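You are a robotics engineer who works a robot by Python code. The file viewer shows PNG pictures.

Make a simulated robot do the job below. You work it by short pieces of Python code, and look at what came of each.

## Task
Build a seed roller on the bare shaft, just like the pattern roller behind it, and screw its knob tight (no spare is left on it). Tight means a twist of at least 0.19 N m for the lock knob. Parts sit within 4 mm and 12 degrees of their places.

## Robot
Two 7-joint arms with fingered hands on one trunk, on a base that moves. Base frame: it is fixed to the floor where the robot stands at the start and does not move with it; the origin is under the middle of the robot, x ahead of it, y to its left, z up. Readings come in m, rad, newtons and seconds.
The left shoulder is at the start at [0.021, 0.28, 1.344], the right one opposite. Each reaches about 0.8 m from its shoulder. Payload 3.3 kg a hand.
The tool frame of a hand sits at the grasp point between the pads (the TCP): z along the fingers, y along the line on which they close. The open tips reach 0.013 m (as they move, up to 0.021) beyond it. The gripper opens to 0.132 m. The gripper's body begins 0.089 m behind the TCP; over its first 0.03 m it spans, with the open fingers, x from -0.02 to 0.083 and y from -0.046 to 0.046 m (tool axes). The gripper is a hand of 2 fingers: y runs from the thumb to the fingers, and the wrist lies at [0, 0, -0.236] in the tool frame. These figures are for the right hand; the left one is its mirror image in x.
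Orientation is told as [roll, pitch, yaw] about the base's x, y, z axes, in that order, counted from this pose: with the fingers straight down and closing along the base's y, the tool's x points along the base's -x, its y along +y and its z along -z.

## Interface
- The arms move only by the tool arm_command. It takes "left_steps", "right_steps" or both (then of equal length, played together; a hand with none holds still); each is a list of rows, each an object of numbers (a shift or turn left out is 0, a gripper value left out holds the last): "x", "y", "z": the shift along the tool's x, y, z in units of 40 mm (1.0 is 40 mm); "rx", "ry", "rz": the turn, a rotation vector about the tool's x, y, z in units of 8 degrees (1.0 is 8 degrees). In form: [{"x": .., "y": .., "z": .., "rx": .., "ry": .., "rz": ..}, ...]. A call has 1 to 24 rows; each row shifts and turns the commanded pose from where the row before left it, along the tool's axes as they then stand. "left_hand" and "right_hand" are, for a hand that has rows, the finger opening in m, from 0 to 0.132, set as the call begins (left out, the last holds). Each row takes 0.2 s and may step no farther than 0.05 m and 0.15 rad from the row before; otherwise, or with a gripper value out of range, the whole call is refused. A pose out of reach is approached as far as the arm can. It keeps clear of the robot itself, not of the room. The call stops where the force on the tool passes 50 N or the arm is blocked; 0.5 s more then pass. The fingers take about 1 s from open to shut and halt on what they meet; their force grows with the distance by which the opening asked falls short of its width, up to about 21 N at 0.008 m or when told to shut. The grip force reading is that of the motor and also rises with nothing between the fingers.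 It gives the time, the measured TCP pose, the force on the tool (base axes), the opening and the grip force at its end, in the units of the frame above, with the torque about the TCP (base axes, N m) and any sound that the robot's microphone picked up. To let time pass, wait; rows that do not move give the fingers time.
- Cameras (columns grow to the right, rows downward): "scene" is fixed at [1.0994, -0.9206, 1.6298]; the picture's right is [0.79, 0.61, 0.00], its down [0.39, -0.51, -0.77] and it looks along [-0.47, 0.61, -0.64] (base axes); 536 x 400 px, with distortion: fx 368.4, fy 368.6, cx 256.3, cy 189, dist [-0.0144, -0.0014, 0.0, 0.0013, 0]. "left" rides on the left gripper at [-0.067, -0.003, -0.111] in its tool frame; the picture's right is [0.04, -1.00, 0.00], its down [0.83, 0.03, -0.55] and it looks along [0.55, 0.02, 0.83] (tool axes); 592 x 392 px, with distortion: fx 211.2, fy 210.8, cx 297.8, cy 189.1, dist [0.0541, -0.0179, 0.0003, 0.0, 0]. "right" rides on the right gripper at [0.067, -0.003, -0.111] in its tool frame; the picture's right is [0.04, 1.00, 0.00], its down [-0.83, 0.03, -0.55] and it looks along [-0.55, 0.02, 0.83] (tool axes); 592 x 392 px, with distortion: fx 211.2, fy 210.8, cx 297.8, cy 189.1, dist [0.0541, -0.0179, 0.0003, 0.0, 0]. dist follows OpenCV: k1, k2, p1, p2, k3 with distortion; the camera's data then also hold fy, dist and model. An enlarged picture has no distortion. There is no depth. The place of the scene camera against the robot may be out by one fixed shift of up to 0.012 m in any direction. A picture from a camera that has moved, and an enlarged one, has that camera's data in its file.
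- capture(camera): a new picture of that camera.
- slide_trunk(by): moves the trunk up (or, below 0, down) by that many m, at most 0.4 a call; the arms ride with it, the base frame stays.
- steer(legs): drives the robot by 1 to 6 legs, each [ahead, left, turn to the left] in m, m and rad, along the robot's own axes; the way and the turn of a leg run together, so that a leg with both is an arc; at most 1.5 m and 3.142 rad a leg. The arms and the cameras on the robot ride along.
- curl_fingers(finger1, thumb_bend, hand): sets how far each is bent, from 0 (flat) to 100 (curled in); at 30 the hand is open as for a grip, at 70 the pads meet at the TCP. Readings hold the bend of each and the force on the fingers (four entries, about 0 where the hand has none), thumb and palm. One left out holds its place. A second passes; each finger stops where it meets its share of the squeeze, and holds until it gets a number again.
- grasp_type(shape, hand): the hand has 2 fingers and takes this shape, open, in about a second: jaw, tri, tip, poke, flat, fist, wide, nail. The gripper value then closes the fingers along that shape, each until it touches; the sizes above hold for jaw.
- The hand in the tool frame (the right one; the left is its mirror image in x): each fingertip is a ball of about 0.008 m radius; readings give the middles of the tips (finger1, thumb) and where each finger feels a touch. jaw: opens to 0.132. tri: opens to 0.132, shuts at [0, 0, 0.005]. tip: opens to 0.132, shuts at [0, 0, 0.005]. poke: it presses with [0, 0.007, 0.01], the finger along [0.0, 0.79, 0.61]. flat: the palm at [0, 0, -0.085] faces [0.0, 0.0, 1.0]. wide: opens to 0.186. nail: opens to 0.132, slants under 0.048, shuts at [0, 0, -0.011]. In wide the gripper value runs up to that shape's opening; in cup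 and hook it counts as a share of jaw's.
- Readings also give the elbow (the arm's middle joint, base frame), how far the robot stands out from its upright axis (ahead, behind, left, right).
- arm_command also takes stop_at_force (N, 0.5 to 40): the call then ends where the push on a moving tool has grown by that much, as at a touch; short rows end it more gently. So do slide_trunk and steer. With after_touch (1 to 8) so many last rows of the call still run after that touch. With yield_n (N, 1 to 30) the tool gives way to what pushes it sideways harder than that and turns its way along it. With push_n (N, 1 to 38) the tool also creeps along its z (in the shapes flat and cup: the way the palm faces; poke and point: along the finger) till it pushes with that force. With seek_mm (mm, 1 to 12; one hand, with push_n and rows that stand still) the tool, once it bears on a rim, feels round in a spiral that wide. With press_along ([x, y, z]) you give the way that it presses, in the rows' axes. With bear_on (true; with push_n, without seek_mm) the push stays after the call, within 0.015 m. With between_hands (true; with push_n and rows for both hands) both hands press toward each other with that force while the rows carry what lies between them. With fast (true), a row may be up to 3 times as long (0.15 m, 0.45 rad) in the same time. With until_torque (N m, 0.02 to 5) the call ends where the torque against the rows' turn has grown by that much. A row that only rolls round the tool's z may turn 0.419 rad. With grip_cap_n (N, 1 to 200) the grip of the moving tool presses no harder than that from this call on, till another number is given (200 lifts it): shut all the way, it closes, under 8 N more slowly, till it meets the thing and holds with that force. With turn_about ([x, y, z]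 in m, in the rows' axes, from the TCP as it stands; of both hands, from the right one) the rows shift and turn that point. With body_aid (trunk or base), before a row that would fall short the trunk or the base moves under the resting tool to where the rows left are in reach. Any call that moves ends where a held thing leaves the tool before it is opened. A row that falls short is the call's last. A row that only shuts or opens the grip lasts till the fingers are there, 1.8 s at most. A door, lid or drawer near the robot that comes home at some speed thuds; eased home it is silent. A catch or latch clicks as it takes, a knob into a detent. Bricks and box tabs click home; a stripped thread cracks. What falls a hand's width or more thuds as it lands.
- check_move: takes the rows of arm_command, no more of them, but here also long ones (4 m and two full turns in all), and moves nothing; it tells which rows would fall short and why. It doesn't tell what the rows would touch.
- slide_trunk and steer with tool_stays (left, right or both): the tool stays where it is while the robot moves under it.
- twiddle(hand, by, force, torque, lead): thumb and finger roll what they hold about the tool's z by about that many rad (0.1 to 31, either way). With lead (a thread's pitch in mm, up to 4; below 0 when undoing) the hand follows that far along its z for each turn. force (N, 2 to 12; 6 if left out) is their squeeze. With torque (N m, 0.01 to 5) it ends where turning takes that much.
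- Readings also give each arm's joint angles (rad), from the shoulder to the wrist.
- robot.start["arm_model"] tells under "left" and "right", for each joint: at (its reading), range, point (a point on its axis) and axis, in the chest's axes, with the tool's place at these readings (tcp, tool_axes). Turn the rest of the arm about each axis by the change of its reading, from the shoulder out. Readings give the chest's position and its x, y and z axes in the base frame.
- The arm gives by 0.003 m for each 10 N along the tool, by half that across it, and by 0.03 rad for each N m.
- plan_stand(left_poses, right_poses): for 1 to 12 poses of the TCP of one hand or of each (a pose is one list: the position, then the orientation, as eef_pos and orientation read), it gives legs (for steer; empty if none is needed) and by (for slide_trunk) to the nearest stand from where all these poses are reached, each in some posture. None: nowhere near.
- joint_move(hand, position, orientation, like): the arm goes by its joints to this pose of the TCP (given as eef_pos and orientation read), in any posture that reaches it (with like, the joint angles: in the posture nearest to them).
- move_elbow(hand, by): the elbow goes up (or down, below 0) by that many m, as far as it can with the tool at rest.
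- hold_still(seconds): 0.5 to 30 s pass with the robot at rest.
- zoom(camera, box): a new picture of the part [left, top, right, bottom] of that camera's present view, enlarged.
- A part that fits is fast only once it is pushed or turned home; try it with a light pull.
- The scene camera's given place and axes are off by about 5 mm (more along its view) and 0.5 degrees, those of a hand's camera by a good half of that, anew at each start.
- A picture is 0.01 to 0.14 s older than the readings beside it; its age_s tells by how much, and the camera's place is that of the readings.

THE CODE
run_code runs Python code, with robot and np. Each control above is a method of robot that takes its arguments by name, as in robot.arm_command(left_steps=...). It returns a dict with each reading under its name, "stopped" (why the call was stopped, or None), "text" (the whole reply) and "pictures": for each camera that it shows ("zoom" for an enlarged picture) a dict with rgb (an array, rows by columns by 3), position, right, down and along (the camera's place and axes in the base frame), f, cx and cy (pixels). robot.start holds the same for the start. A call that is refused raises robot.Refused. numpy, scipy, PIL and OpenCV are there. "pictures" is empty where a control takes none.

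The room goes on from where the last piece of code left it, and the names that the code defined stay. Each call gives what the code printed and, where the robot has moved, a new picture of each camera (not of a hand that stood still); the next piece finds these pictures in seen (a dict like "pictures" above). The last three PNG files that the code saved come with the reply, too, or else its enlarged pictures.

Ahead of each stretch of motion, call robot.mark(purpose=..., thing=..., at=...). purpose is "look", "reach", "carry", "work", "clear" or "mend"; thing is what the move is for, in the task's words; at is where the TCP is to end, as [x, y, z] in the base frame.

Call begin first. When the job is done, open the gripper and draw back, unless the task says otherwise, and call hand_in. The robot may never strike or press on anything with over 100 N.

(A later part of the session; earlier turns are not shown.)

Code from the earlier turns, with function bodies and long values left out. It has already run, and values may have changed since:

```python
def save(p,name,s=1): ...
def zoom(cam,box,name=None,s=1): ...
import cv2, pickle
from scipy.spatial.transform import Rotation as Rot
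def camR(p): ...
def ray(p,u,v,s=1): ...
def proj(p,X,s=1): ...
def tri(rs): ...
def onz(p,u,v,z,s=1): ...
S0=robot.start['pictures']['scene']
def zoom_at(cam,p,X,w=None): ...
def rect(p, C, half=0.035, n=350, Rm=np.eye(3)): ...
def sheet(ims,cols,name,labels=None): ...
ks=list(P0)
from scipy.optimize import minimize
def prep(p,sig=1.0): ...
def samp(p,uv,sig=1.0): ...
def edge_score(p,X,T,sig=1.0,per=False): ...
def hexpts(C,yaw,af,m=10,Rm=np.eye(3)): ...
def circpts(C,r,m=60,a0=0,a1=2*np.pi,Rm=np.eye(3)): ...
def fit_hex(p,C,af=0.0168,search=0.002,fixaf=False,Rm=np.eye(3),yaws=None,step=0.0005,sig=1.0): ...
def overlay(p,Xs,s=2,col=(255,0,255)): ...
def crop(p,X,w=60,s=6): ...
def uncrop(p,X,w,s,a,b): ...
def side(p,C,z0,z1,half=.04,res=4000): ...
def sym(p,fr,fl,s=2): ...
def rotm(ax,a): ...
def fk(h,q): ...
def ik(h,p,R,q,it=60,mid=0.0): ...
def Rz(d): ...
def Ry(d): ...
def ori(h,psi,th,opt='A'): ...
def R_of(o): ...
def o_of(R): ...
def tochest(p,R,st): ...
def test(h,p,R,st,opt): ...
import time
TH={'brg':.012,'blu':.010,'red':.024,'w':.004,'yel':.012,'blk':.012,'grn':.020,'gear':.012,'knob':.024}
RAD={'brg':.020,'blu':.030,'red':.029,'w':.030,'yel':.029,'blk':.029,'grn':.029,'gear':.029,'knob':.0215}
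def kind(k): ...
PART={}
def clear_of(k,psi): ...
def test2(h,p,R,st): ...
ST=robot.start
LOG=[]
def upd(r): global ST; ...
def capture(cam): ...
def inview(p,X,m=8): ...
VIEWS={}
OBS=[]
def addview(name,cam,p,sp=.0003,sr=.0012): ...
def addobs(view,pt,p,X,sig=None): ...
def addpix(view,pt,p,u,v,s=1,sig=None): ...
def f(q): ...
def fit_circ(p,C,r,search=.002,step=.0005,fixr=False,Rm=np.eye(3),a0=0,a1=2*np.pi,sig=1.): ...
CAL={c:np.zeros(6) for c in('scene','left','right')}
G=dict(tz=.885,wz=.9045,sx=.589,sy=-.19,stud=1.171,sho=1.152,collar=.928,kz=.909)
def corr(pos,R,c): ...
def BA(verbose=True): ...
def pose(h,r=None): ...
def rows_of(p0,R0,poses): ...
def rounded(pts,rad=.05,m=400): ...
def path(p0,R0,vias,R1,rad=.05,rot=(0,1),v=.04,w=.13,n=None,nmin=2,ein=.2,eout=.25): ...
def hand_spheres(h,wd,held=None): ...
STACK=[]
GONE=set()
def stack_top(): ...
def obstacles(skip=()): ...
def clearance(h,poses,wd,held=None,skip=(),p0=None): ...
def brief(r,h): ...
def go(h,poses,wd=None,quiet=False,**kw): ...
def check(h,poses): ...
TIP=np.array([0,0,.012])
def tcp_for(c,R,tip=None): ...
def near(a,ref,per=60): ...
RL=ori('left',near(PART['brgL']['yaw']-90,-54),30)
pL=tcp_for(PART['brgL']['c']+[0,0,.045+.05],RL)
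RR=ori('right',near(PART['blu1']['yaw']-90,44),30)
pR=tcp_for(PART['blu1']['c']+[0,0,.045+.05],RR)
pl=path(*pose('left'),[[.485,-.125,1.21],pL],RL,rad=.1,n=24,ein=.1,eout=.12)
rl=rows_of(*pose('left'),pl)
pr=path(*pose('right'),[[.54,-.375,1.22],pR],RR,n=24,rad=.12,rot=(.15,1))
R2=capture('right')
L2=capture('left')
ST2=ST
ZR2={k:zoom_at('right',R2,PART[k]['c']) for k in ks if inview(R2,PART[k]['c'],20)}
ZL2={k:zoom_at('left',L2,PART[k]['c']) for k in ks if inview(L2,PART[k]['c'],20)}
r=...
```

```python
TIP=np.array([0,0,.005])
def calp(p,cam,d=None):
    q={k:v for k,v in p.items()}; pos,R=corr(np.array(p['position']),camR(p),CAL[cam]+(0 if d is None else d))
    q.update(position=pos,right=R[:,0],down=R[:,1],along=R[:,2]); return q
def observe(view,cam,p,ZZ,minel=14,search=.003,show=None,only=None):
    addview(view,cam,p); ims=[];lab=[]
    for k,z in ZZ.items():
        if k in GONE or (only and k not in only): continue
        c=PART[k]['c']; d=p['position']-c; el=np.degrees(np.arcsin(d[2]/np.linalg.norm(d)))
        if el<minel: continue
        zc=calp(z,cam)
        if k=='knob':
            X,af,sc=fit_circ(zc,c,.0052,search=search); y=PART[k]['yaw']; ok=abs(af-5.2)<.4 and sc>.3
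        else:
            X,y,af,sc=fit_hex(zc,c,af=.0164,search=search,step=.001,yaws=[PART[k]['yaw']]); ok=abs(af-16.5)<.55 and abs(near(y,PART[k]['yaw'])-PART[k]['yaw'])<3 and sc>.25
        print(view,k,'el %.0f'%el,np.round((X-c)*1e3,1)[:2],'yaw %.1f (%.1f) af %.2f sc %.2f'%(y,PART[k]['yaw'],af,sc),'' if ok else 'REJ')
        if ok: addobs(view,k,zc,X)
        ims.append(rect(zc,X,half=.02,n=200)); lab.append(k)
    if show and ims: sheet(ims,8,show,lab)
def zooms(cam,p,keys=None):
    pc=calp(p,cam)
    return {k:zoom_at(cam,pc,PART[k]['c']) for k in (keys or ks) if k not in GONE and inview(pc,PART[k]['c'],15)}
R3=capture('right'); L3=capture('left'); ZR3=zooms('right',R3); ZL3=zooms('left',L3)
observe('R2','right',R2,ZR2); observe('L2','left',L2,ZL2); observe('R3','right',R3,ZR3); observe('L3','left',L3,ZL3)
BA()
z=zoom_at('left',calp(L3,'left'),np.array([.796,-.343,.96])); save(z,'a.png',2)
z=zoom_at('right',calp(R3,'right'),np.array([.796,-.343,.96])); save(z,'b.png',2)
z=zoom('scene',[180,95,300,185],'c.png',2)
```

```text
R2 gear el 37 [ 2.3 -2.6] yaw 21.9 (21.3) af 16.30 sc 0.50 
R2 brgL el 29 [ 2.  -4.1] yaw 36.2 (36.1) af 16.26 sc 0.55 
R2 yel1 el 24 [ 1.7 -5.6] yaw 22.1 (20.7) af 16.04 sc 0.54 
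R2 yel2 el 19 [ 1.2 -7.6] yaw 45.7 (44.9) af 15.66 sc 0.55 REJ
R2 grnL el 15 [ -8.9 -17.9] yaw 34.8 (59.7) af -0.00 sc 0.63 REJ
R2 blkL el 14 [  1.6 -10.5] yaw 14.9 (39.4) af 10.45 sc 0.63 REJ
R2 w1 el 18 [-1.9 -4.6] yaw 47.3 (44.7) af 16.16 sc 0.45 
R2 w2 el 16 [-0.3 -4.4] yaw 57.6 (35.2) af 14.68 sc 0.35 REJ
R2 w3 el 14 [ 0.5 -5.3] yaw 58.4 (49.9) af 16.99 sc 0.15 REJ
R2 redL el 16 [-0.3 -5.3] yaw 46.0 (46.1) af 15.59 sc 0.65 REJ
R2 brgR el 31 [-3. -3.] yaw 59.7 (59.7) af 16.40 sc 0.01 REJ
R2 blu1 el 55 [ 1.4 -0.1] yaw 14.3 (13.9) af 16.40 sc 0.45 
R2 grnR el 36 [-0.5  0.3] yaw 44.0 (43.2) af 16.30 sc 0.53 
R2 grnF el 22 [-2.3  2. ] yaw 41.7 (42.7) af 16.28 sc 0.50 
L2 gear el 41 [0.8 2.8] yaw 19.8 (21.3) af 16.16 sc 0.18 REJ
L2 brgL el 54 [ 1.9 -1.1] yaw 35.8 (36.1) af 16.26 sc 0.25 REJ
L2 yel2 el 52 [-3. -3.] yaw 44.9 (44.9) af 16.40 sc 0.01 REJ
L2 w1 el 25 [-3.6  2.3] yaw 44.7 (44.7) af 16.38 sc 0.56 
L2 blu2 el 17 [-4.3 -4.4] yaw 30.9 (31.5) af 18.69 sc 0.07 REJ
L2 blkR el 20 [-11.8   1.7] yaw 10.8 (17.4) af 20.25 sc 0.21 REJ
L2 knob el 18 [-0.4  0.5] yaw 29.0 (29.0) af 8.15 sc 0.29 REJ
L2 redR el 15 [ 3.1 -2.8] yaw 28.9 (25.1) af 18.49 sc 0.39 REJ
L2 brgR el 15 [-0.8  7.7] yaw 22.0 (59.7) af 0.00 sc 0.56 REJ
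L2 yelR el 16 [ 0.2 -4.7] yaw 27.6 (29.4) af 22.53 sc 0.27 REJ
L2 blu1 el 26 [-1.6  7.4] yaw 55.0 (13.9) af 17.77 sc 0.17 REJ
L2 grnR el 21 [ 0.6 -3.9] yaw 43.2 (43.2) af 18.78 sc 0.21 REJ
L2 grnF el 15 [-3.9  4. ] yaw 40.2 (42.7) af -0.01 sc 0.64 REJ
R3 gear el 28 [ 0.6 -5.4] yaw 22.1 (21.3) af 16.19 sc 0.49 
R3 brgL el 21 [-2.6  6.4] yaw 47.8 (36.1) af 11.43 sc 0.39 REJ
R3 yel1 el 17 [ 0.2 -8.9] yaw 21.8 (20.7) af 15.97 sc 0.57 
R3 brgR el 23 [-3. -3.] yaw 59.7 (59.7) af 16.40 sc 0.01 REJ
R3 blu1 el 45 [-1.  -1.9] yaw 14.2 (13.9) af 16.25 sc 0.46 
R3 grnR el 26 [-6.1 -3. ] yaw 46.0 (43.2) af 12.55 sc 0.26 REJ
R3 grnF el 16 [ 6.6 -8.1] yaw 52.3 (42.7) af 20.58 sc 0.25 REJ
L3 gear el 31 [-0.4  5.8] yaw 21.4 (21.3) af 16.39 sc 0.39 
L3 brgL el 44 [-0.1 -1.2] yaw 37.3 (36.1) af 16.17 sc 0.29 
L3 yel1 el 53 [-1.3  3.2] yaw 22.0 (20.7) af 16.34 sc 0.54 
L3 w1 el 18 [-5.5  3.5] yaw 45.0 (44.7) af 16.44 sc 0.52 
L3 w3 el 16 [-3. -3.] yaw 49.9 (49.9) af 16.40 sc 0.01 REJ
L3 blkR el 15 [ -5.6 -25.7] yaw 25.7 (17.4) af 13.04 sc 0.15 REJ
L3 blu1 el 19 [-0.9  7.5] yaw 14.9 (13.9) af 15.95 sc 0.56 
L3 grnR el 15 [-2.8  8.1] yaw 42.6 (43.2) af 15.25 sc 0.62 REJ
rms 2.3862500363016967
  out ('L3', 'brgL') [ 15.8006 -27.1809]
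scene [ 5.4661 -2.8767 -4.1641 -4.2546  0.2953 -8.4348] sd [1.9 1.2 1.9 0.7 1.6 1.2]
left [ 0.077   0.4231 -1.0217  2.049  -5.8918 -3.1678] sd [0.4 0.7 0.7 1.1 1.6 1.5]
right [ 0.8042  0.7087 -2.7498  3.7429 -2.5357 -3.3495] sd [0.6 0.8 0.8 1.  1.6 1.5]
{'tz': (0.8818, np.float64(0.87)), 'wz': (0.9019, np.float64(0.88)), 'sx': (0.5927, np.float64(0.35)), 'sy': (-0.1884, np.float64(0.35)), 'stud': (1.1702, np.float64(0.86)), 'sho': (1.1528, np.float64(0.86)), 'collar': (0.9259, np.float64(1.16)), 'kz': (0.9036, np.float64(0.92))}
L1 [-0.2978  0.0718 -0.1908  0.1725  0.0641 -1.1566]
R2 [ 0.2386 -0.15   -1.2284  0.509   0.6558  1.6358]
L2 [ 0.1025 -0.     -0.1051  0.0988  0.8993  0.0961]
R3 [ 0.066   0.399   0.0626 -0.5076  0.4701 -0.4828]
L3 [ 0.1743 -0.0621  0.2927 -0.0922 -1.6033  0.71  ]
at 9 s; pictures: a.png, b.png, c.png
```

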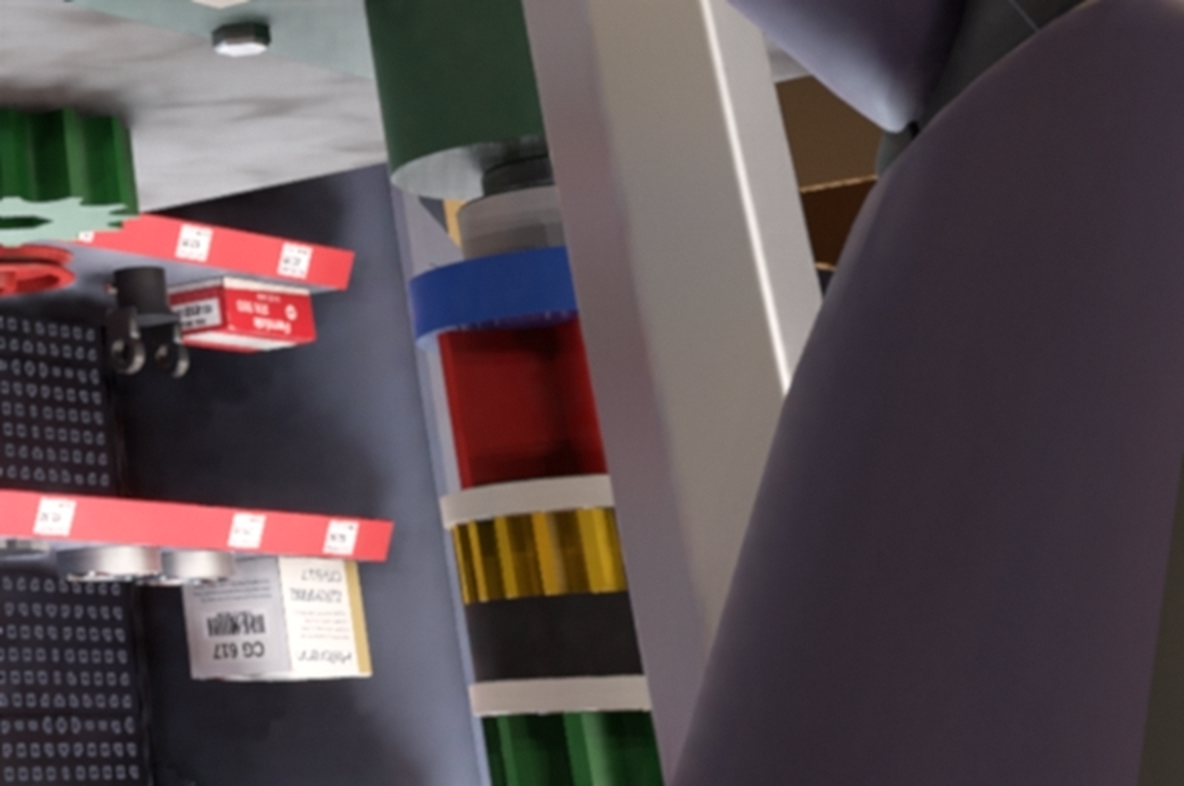

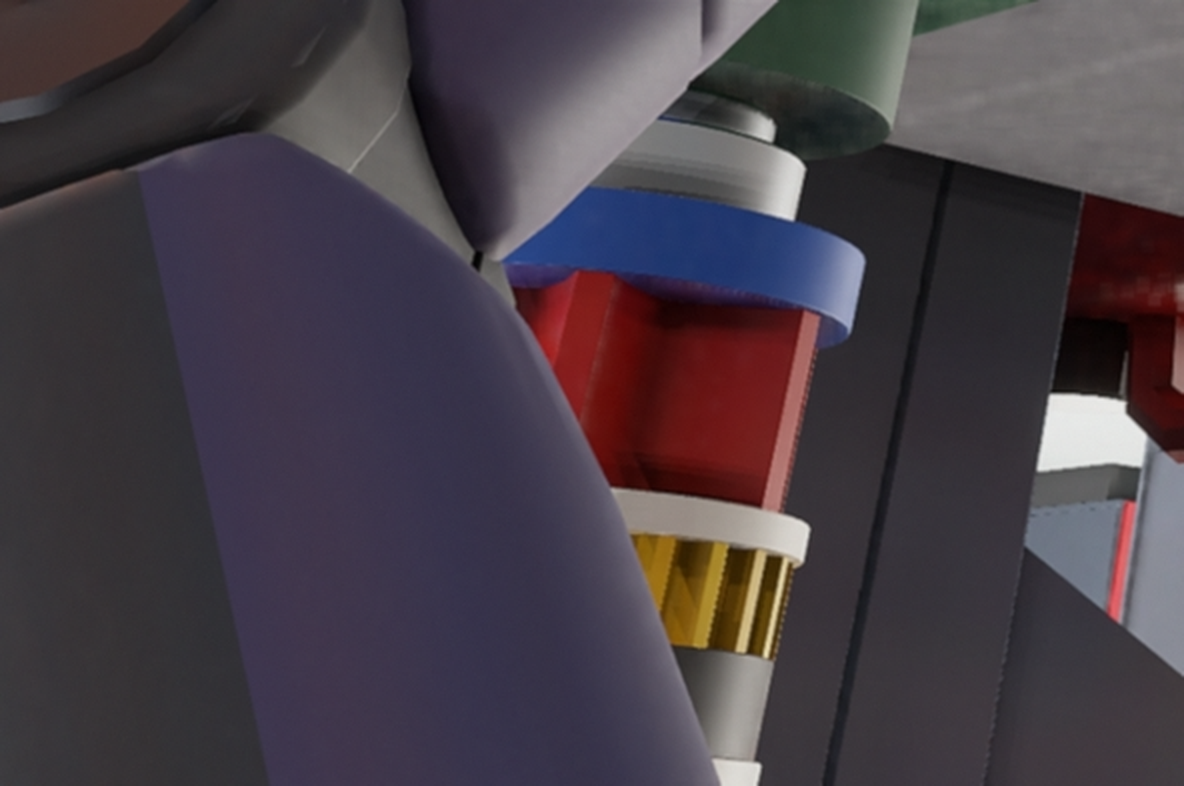

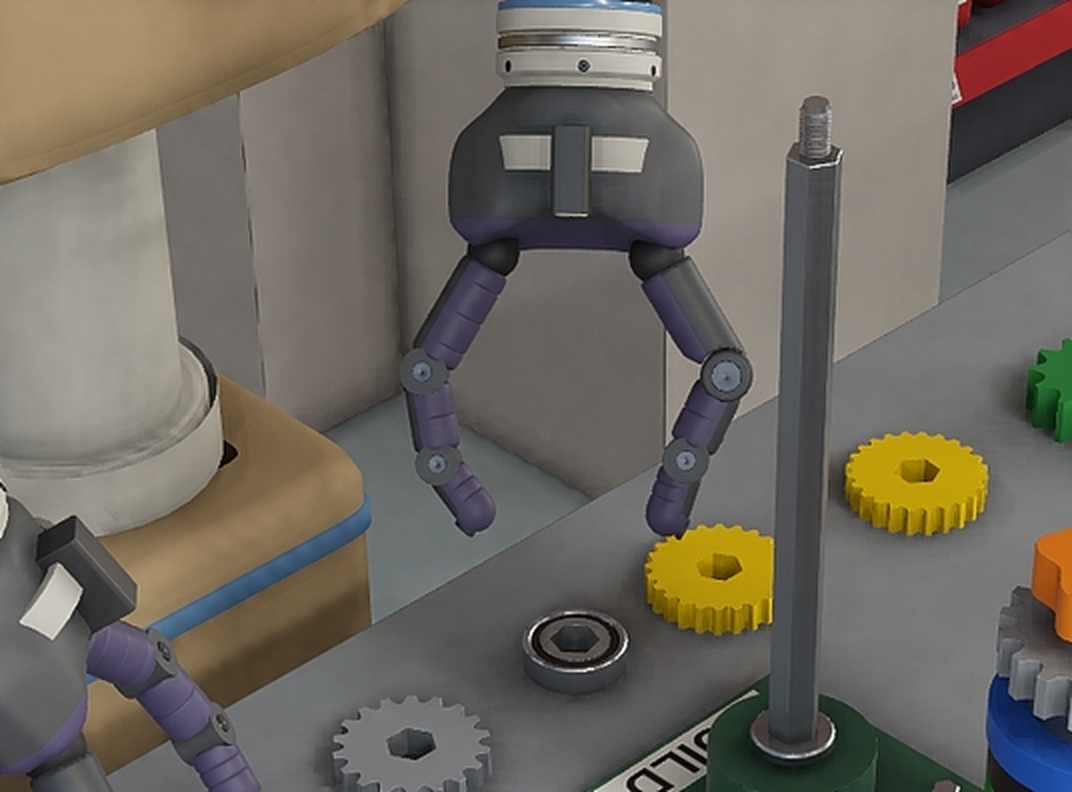

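```python
def fit_hex2(p,C,yaw,af=.0164,search=.003,Rm=np.eye(3),dyaw=(0,),mask=None,fixaf=False):
    C=np.array(C,float); d=np.array(p['position'])-C; dist=np.linalg.norm(d); ppm=p['f']/dist*1e-3
    sel=abs(d@Rm[:,2])/dist; a=np.arctan2((Rm.T@d)[1],(Rm.T@d)[0]); E=Rm@np.array([[np.cos(a),-np.sin(a)],[np.sin(a),np.cos(a)],[0,0]])@np.diag([1/max(sel,.2),1])
    s0=float(np.round(max(1.5,ppm*.35),1)); s1=float(np.round(max(1.,ppm*.12),1)); step=s0/ppm*1.2
    def cen(q): return C+E@np.array(q[:2])*1e-3
    def sc(q,sg,fx=False):
        X,T=hexpts(cen(q),np.radians(q[2]*5),af if (fx or fixaf) else np.clip(q[3],af*900,af*1100)*1e-3,Rm=Rm)
        e=edge_score(p,X,T,sig=sg,per=True)
        return -(e if mask is None else e[mask]).mean()
    g=np.arange(-search*1e3,search*1e3+1e-6,step)
    c=sorted([(sc([a,b,(yaw+dy)/5,af*1e3],s0),a,b,yaw+dy) for a in g for b in g for dy in dyaw])[:4]; best=None
    for _,a,b,y in c:
        q=np.array([a,b,y/5,af*1e3])
        for sg,fx in ((s0,True),(s1,False)):
            o=minimize(sc,q,args=(sg,fx),method='Nelder-Mead',options=dict(initial_simplex=np.vstack([q,q+np.eye(4)*.2]),xatol=4e-3,fatol=1e-6)); q=o.x.copy()
            if fx: q[3]=af*1e3
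        if best is None or o.fun<best.fun: best=o
    q=best.x
    return cen(q),near(q[2]*5,yaw),(af*1e3 if fixaf else q[3]),-best.fun
def observe(view,cam,p,ZZ,minel=11,search=.002,show=None,only=None,quiet=False):
    global OBS
    old=VIEWS.get(view,{}).get('d'); addview(view,cam,p,.0008,.002); OBS[:]=[o for o in OBS if o[0]!=view]; ims=[];lab=[]
    if old is not None: VIEWS[view]['d']=old
    for k,z in ZZ.items():
        if k in GONE or k=='knob' or (only and k not in only): continue
        c=PART[k]['c']; d=p['position']-c; el=np.degrees(np.arcsin(d[2]/np.linalg.norm(d)))
        if el<minel: continue
        zc=calp(z,cam,old); u,v=proj(zc,c)[0]
        if not(30<u<560 and 20<v<372): continue
        X,y,af,sc=fit_hex2(zc,c,PART[k]['yaw'],search=search); ok=abs(af-16.3)<.75 and abs(y-PART[k]['yaw'])<2.5 and sc>.36
        if not quiet: print(view,k,'el %.0f'%el,np.round((X-c)*1e3,1)[:2],'yaw %.1f (%.1f) af %.2f sc %.2f'%(y,PART[k]['yaw'],af,sc),'' if ok else 'REJ')
        if ok: addobs(view,k,zc,X)
        ims.append(rect(zc,X,half=.02,n=200)); lab.append(k)
    if show and ims: sheet(ims,8,show,lab)
t0=time.time()
observe('R2','right',R2,ZR2); observe('L2','left',L2,ZL2); observe('R3','right',R3,ZR3); observe('L3','left',L3,ZL3)
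for v in('R1','L1'): VIEWS[v].update(sp=.0008,sr=.002)
BA(); print(time.time()-t0)
```

```text
R2 gear el 37 [ 0.  -0.1] yaw 22.0 (21.3) af 16.71 sc 0.50 
R2 brgL el 29 [0.1 0.3] yaw 36.2 (36.1) af 16.67 sc 0.55 
R2 yel1 el 24 [-0.1 -0.5] yaw 22.4 (20.7) af 16.45 sc 0.54 
R2 yel2 el 19 [-0.1 -0.6] yaw 45.4 (44.9) af 16.08 sc 0.55 
R2 grnL el 15 [-3.2 -5.4] yaw 37.2 (59.7) af 15.33 sc 0.18 REJ
R2 blkL el 15 [-0.  -1.8] yaw 41.6 (39.4) af 14.03 sc 0.50 REJ
R2 w1 el 18 [ 0.  -0.1] yaw 45.8 (44.7) af 16.53 sc 0.45 
R2 w2 el 16 [-0.1 -0.1] yaw 36.9 (35.2) af 16.94 sc 0.40 
R2 w3 el 14 [ -4.5 -10.4] yaw 58.3 (49.9) af 16.92 sc 0.15 REJ
R2 w4 el 13 [1.6 3.3] yaw 54.1 (39.5) af 14.47 sc 0.31 REJ
R2 w5 el 12 [-0.1 -1.1] yaw 61.7 (53.6) af 16.50 sc 0.30 REJ
R2 redF el 12 [0.7 0.5] yaw 51.1 (49.1) af 15.61 sc 0.59 
R2 redL el 17 [0.6 1.9] yaw 45.5 (46.1) af 16.01 sc 0.65 
R2 blu1 el 56 [0. 0.] yaw 14.4 (13.9) af 16.79 sc 0.46 
R2 grnR el 36 [0.1 0. ] yaw 44.1 (43.2) af 16.67 sc 0.53 
R2 grnF el 23 [-0.   0.1] yaw 41.7 (42.7) af 16.60 sc 0.50 
L2 gear el 41 [1.7 2.6] yaw 21.7 (21.3) af 16.50 sc 0.51 
L2 brgL el 55 [2.  1.8] yaw 36.4 (36.1) af 16.41 sc 0.59 
L2 w1 el 26 [-0. -0.] yaw 44.8 (44.7) af 16.70 sc 0.56 
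L2 blu2 el 17 [  1.  -19.2] yaw 48.4 (31.5) af 14.57 sc 0.07 REJ
L2 blkR el 21 [1. 7.] yaw 18.1 (17.4) af 14.66 sc 0.23 REJ
L2 redR el 15 [0.7 4.6] yaw 22.1 (25.1) af 14.96 sc 0.56 REJ
L2 brgR el 15 [-1.1  6.6] yaw 61.2 (59.7) af 15.49 sc 0.57 REJ
L2 yelR el 16 [-1.2  5.4] yaw 31.5 (29.4) af 14.49 sc 0.56 REJ
L2 blkF el 14 [-1.8  5.5] yaw 26.1 (21.1) af 10.62 sc 0.64 REJ
L2 blu1 el 27 [0.4 4.1] yaw 9.7 (13.9) af 17.55 sc 0.22 REJ
L2 grnR el 21 [-0.7  4. ] yaw 43.5 (43.2) af 15.68 sc 0.61 
L2 grnF el 15 [-1.8  4. ] yaw 43.5 (42.7) af 14.61 sc 0.60 REJ
R3 gear el 28 [ 0.  -0.1] yaw 22.2 (21.3) af 16.77 sc 0.49 
R3 brgL el 21 [0.1 0.6] yaw 36.6 (36.1) af 16.64 sc 0.59 
R3 yel1 el 17 [0.1 0.2] yaw 22.0 (20.7) af 16.53 sc 0.57 
R3 yel2 el 14 [1.7 0.4] yaw 42.9 (44.9) af 14.98 sc 0.07 REJ
R3 w1 el 13 [1.9 2.1] yaw 46.6 (44.7) af 16.50 sc 0.41 
R3 w2 el 11 [2.  2.8] yaw 36.6 (35.2) af 17.01 sc 0.34 REJ
R3 redL el 11 [2.3 5.8] yaw 42.0 (46.1) af 15.64 sc 0.62 REJ
R3 blu1 el 45 [-0.1 -0.1] yaw 14.3 (13.9) af 16.81 sc 0.46 
R3 grnR el 26 [ 0.2 -0.2] yaw 44.2 (43.2) af 16.35 sc 0.26 REJ
R3 grnF el 16 [ 0.8 -0.2] yaw 41.8 (42.7) af 16.58 sc 0.52 
L3 gear el 32 [-0.   0.5] yaw 21.3 (21.3) af 16.79 sc 0.39 
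L3 brgL el 45 [0.2 0.9] yaw 36.6 (36.1) af 16.65 sc 0.61 
L3 yel1 el 54 [-0.   0.1] yaw 21.9 (20.7) af 16.73 sc 0.54 
L3 w1 el 19 [0. 0.] yaw 45.0 (44.7) af 16.84 sc 0.52 
L3 blu2 el 12 [0.6 8.6] yaw 27.1 (31.5) af 16.95 sc 0.06 REJ
L3 blkR el 15 [1.2 1. ] yaw 30.1 (17.4) af 16.86 sc 0.10 REJ
L3 yelR el 12 [ 1.8 -3.3] yaw 30.6 (29.4) af 13.50 sc 0.56 REJ
L3 blu1 el 20 [ 0.1 -0.1] yaw 14.8 (13.9) af 16.35 sc 0.56 
L3 grnR el 15 [ 0.6 -0.9] yaw 42.7 (43.2) af 15.66 sc 0.62 
rms 0.4764479644717918
scene [ 5.6093 -1.8889 -3.3775 -4.278   0.7981 -7.9382] sd [2.1 1.4 2.9 0.7 1.7 1.4]
left [-0.5203 -0.0615 -0.749   2.5411 -5.4386 -3.5204] sd [0.6 1.  1.  1.3 1.9 1.7]
right [ 0.8571  0.1812 -1.5079  4.1282 -2.7931 -2.6411] sd [0.9 1.  1.1 1.2 1.9 1.6]
{'tz': (0.8806, np.float64(1.27)), 'wz': (0.9007, np.float64(1.28)), 'sx': (0.5933, np.float64(0.62)), 'sy': (-0.188, np.float64(0.59)), 'stud': (1.169, np.float64(1.15)), 'sho': (1.1515, np.float64(1.15)), 'collar': (0.9246, np.float64(1.46)), 'kz': (0.9024, np.float64(1.29))}
L1 [-0.307  -0.515   0.2951 -0.0037 -0.4909 -0.1596]
R2 [ 0.2165 -0.2995 -1.395   0.5486  0.1388  1.3643]
L2 [-0.7148  0.5602 -1.6381 -0.6254  0.64   -1.7114]
R3 [-0.0264  0.5087  0.0207  1.0278  0.373  -0.6615]
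L3 [ 1.0393 -0.0483  0.8298  1.2893 -1.3383  0.9533]
46.196861743927
at 9 s; pictures: none, as the robot has not moved
```

```python
def tips_world(h,r=None,d=None):
    r=r or ST; p,R=pose(h,r); return np.array(r[h+'_fingertips'])@R.T+p
def ball(p,C,r=.008):
    d=C-p['position']; d/=np.linalg.norm(d); a=np.cross(d,[0,0,1.]); a/=np.linalg.norm(a); b=np.cross(d,a)
    return circpts(C,r,40,Rm=np.array([a,b,d]).T)[0]
ims=[]
for h,pp_ in (('left',L3),('right',R3)):
    T=tips_world(h); pc=calp(pp_,h)
    z=calp(zoom_at(h,pc,T.mean(0),w=200),h); ims.append(overlay(z,[ball(z,t) for t in T],s=1.5)[:580,:800+88])
    sc_=calp(S0,'scene'); z=calp(zoom_at('scene',sc_,T.mean(0)),'scene'); im=overlay(z,[ball(z,t) for t in T],s=3); u,v=proj(z,T.mean(0),3)[0].astype(int); ims.append(im[v-290:v+290,u-444:u+444])
sheet(ims,2,'a.png')
```

```text
at 9 s; pictures: a.png
```

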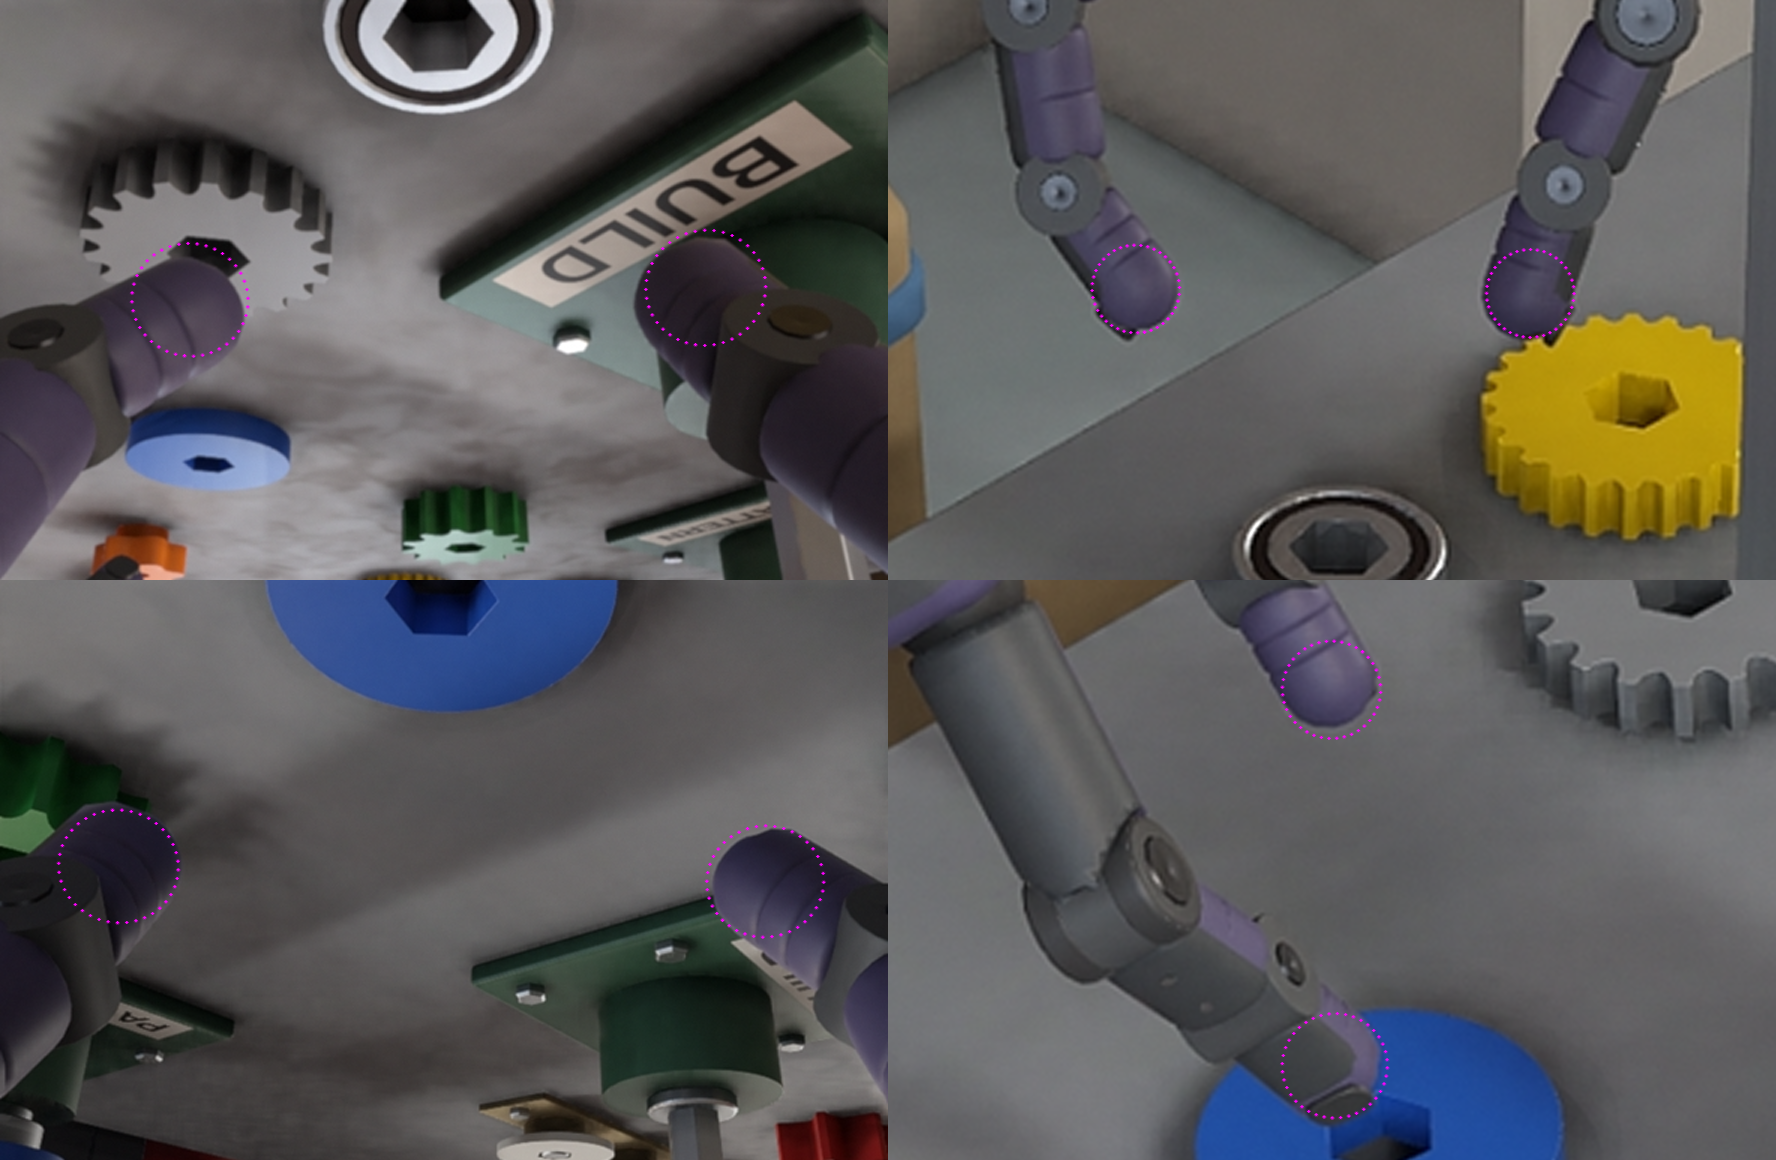

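```python
def true_pose(h,view,r=None):
    V=VIEWS[view]; p,R=pose(h,r)
    p0,R0_=corr(V['pos'],V['R'],CAL[h]); p1,R1_=corr(V['pos'],V['R'],CAL[h]+V['d'])
    D=R1_@R0_.T; return p1+D@(p-p0),D@R
def go2(h,cur,poses,wd=None,quiet=False,**kw):
    a={h+'_steps':rows_of(*cur,poses)}
    if wd is not None: a[h+'_hand']=float(wd)
    r=upd(robot.arm_command(**a,**kw))
    if not quiet: brief(r,h)
    return r
cur=true_pose('left','L3'); print(cur[0],o_of(cur[1]),pose('left')[0])
PART['brgL']['yaw']=36.4
Rg=ori('left',36.4-90,30); cg=PART['brgL']['c']+[0,0,-.002]; pg=tcp_for(cg,Rg); print(pg,cg)
ps=path(*cur,[pg+[0,0,.02],pg],Rg,rad=.01,v=.02,rot=(0,.6))
print(len(ps),clearance('left',ps,.056))
robot.mark(purpose='reach',thing='first bearing',at=[float(x) for x in pg])
r=go2('left',cur,ps)
print(r['left_finger forces'])
def look(h,X=None,name='a.png',w=200):
    p=capture(h); pc=calp(p,h); pt,Rt=pose(h); X=pt+Rt@TIP if X is None else X
    z=calp(zoom_at(h,pc,X,w=w),h); s=calp(zoom_at('scene',calp(S0,'scene'),X),'scene')
    if name:
        a=cv2.resize(np.asarray(z['rgb']).astype(np.uint8),None,fx=1.5,fy=1.5,interpolation=cv2.INTER_CUBIC)[:580,:888]
        u,v=proj(s,X)[0]; M=np.array([[3,0,444-3*u],[0,3,290-3*v]],float)
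        b=cv2.warpAffine(np.asarray(s['rgb']).astype(np.uint8),M,(888,580),flags=cv2.INTER_CUBIC)
        sheet([a,b],2,name)
    return p,z,s
p,z,s=look('left')
X,y,af,sc=fit_hex2(z,PART['brgL']['c'],36.4); print((X-PART['brgL']['c'])*1e3,y,af,sc)
```

```text
[ 0.4671 -0.1548  0.951 ] [0.0006 0.5277 2.1972] [ 0.466  -0.1548  0.9515]
[ 0.4692 -0.158   0.8949] [ 0.4706 -0.16    0.8906]
4 {'table': -4.1, 'brgL': 8.2, 'yel1': 8.3, 'plate': 21.7}
t 10.5 left pos [ 0.4696 -0.1588  0.8943] ori [-0.003, 0.526, 2.21] F [1.1, -0.3, -0.1] M [-0.02, -0.04, -0.02] w 0.0559 gf 0.1 stopped None
    ["left joints allow a turn about the tool's z of: [4.189, -2.094]"]
[0.1, 0.0, 0.0, 0.0, 0.1, 0.1]
[ 1.077  -0.8646  0.    ] 36.41460986397334 16.713044202254085 0.5893943905830383
at 10 s; pictures: scene, left, a.png
```

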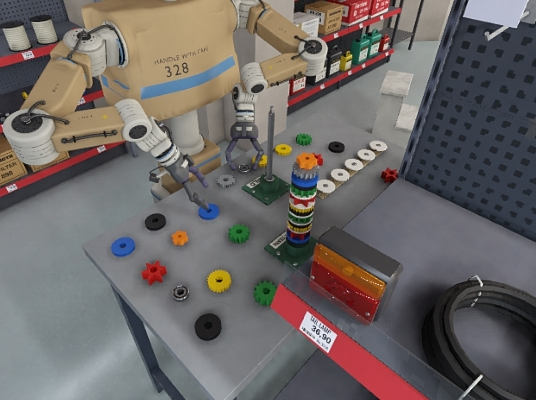

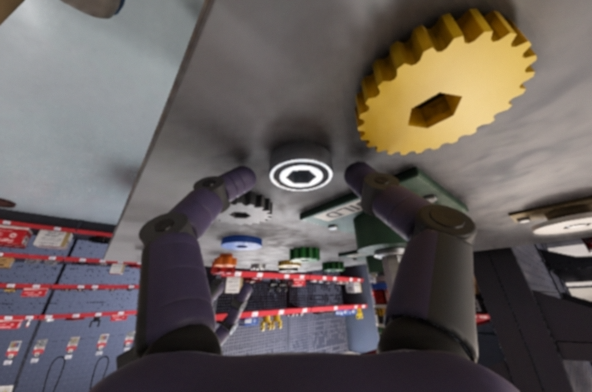

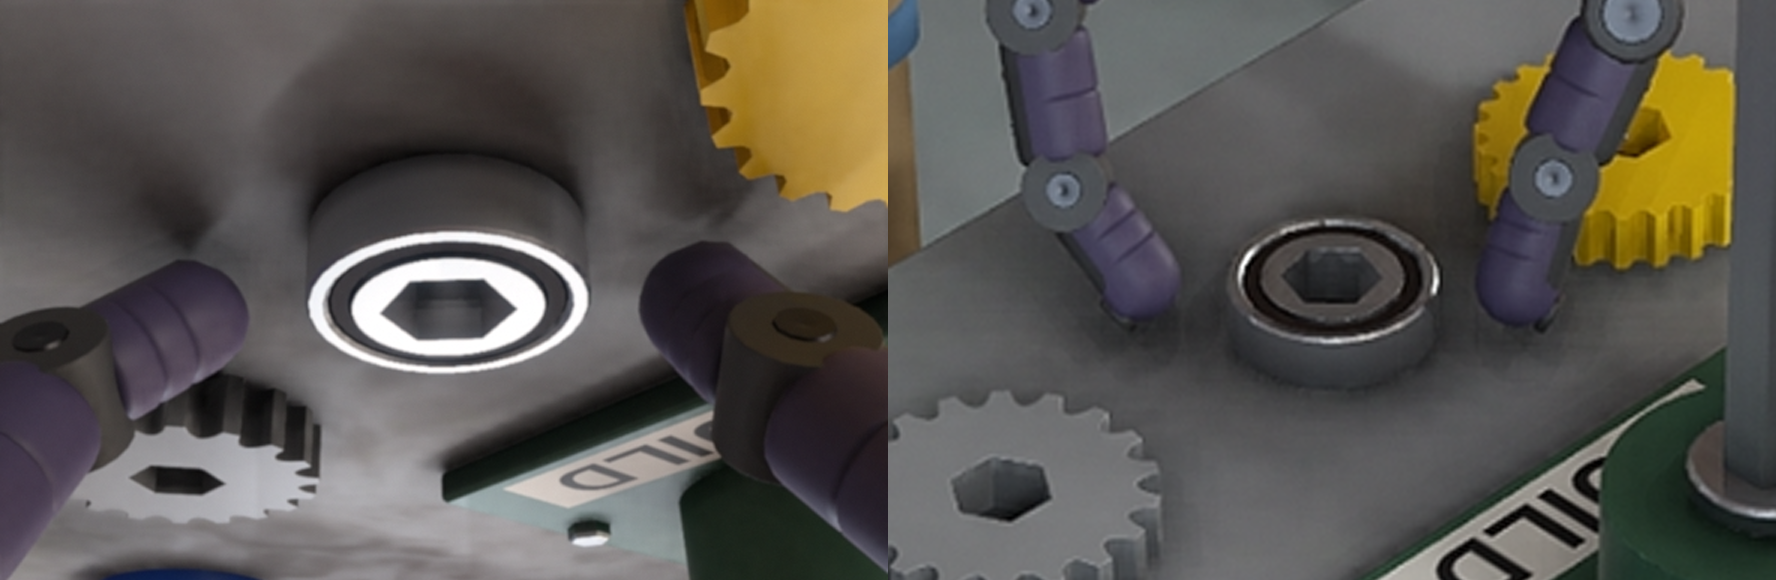

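```python
cur=pose('left')
r=go2('left',cur,[(cur[0]+[0,0,-.0013],cur[1])]*3,wd=.030)
print(r['left_finger forces'],r['left_fingertips'])
p,z,s=look('left')
X,y,af,sc=fit_hex2(z,PART['brgL']['c'],36.4); print((X-PART['brgL']['c'])*1e3,y,af,sc)
X,y,af,sc=fit_hex2(s,PART['brgL']['c'],36.4); print((X-PART['brgL']['c'])*1e3,y,af,sc)
```

```text
t 11.4 left pos [ 0.4687 -0.1599  0.8949] ori [-0.001, 0.526, 2.21] F [-0.6, -0.6, 0.6] M [-0.01, 0.02, 0.0] w 0.0376 gf 8.9 stopped None
    ["left joints allow a turn about the tool's z of: [4.189, -2.094]"]
[10.8, 0.0, 0.0, 0.0, 10.6, 0.0] [[0.0001, 0.0244, 0.004], [0.0002, -0.0263, 0.0037]]
[-3.5902 -0.0137  0.    ] 36.35628075565564 16.31374843900816 0.5796169638633728
[-1.1147 -0.4297  0.    ] 36.276730787567715 16.330584945650216 0.3635970950126648
at 11 s; pictures: scene, left, a.png
```

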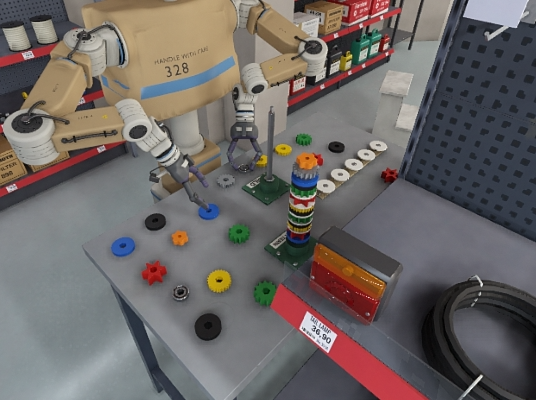

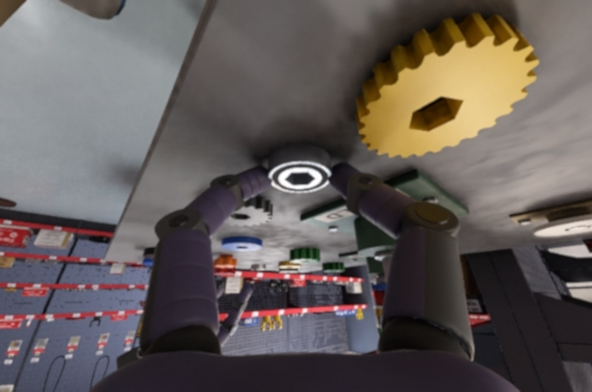

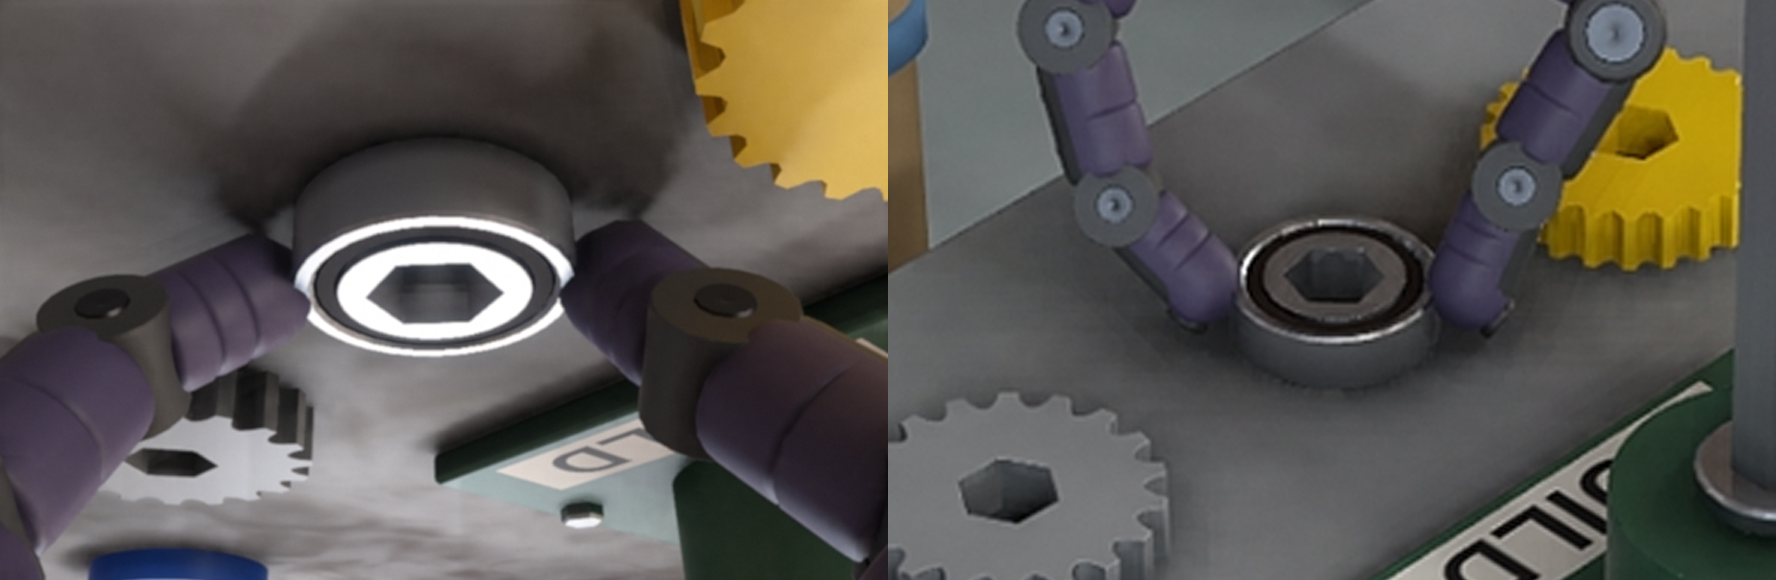

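```python
G['syaw']=53.6
CMD={'left':(pg+[0,0,-.0005],Rg),'right':true_pose('right','R3',ST2 if False else LOG[2])}
print(CMD['right'][0],pose('right')[0])
def mv(h,poses,wd=None,quiet=False,**kw):
    r=go2(h,CMD[h],poses,wd,quiet,**kw)
    CMD[h]=poses[-1] if r['stopped'] is None else pose(h)
    if np.linalg.norm(CMD[h][0]-pose(h)[0])>.004: print('!! off by',(pose(h)[0]-CMD[h][0])*1e3)
    return r
def chk(h,poses):
    t=robot.check_move(**{h+'_steps':rows_of(*CMD[h],poses)})['text'].split('\n')[0]
    if t!='every row is in reach': print(t)
    return t=='every row is in reach'
def hand_spheres(h,wd,held=None):
    sx=1 if h=='right' else -1; S=[]
    for s in(1,-1):
        a=np.array([0,s*.028,-.085]); b=np.array([0,s*(wd/4+.040),-.043]); b2=np.array([0,s*(wd/2+.019),-.012]); c=np.array([0,s*(wd/2+.008),.005])
        for t in np.linspace(0,1,4): S.append([*(a+t*(b-a)),.012])
        S+=[[*(b+b2)/2,.009],[*b2,.010],[*(b2+c)/2,.008],[*c,.008]]
    for y in(-.026,0,.026):
        for z in(-.105,-.125): S.append([0,y,z,.023])
    S+=[[sx*.067,0,-.111,.024],[sx*.04,0,-.115,.012]]+[[0,0,z,.038] for z in(-.17,-.2,-.236)]
    return np.array(S)
HELD={}
def carry_path(h,k,dyaw=None,gap=.006,lift=.04,extra=[]):
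    p0,R0_=CMD[h]; c=PART[k]['c']; off=R0_.T@(c-p0)
    psi=np.degrees(np.arctan2(R0_[1,2],R0_[0,2])); want=23.5 if h=='right' else -36.5
    if dyaw is None: dyaw=near(G['syaw']-PART[k]['yaw'],want-psi)
    R1=Rz(dyaw)@R0_; top=np.array([G['sx'],G['sy'],G['stud']+gap+TH[kind(k)]]); p1=top-R1@off
    HELD[h]=dict(k=k,off=off,Rp=R0_.T@Rz(PART[k]['yaw']))
    d=p0-p1; d[2]=0; L=np.linalg.norm(d); d/=L
    vias=[p0+[0,0,lift]]+extra+[p1+d*min(.085,L*.75)+[0,0,.018],p1+[0,0,.016],p1]
    ps=path(p0,R0_,vias,R1,rad=[.03]+[.06]*len(extra)+[.045,.02],rot=(.1,.85),v=.042)
    return ps
GONE.add('brgL')
ps=carry_path('left','brgL'); print(len(ps),clearance('left',ps[1:],.038,held=.02,p0=ps[0][0]),chk('left',ps))
robot.mark(purpose='carry',thing='first bearing onto the shaft',at=[G['sx'],G['sy'],G['collar']+.014])
r=mv('left',ps)
p,z,s=look('left',np.array([G['sx'],G['sy'],G['stud']]))
```

```text
[ 0.5132 -0.3863  0.9515] [ 0.5131 -0.3863  0.9508]
12 {'shaft': -2.6, 'table': 17.5, 'yel1': 27.9, 'plate': 31.6} True
t 14.2 left pos [ 0.5915 -0.187   1.1908] ori [-0.004, 0.523, 2.503] F [0.3, -0.4, -1.8] M [-0.02, -0.01, -0.01] w 0.0367 gf 17.3 stopped None
    ["left joints allow a turn about the tool's z of: [4.538, -1.571]"]
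at 14 s; pictures: scene, left, a.png
```

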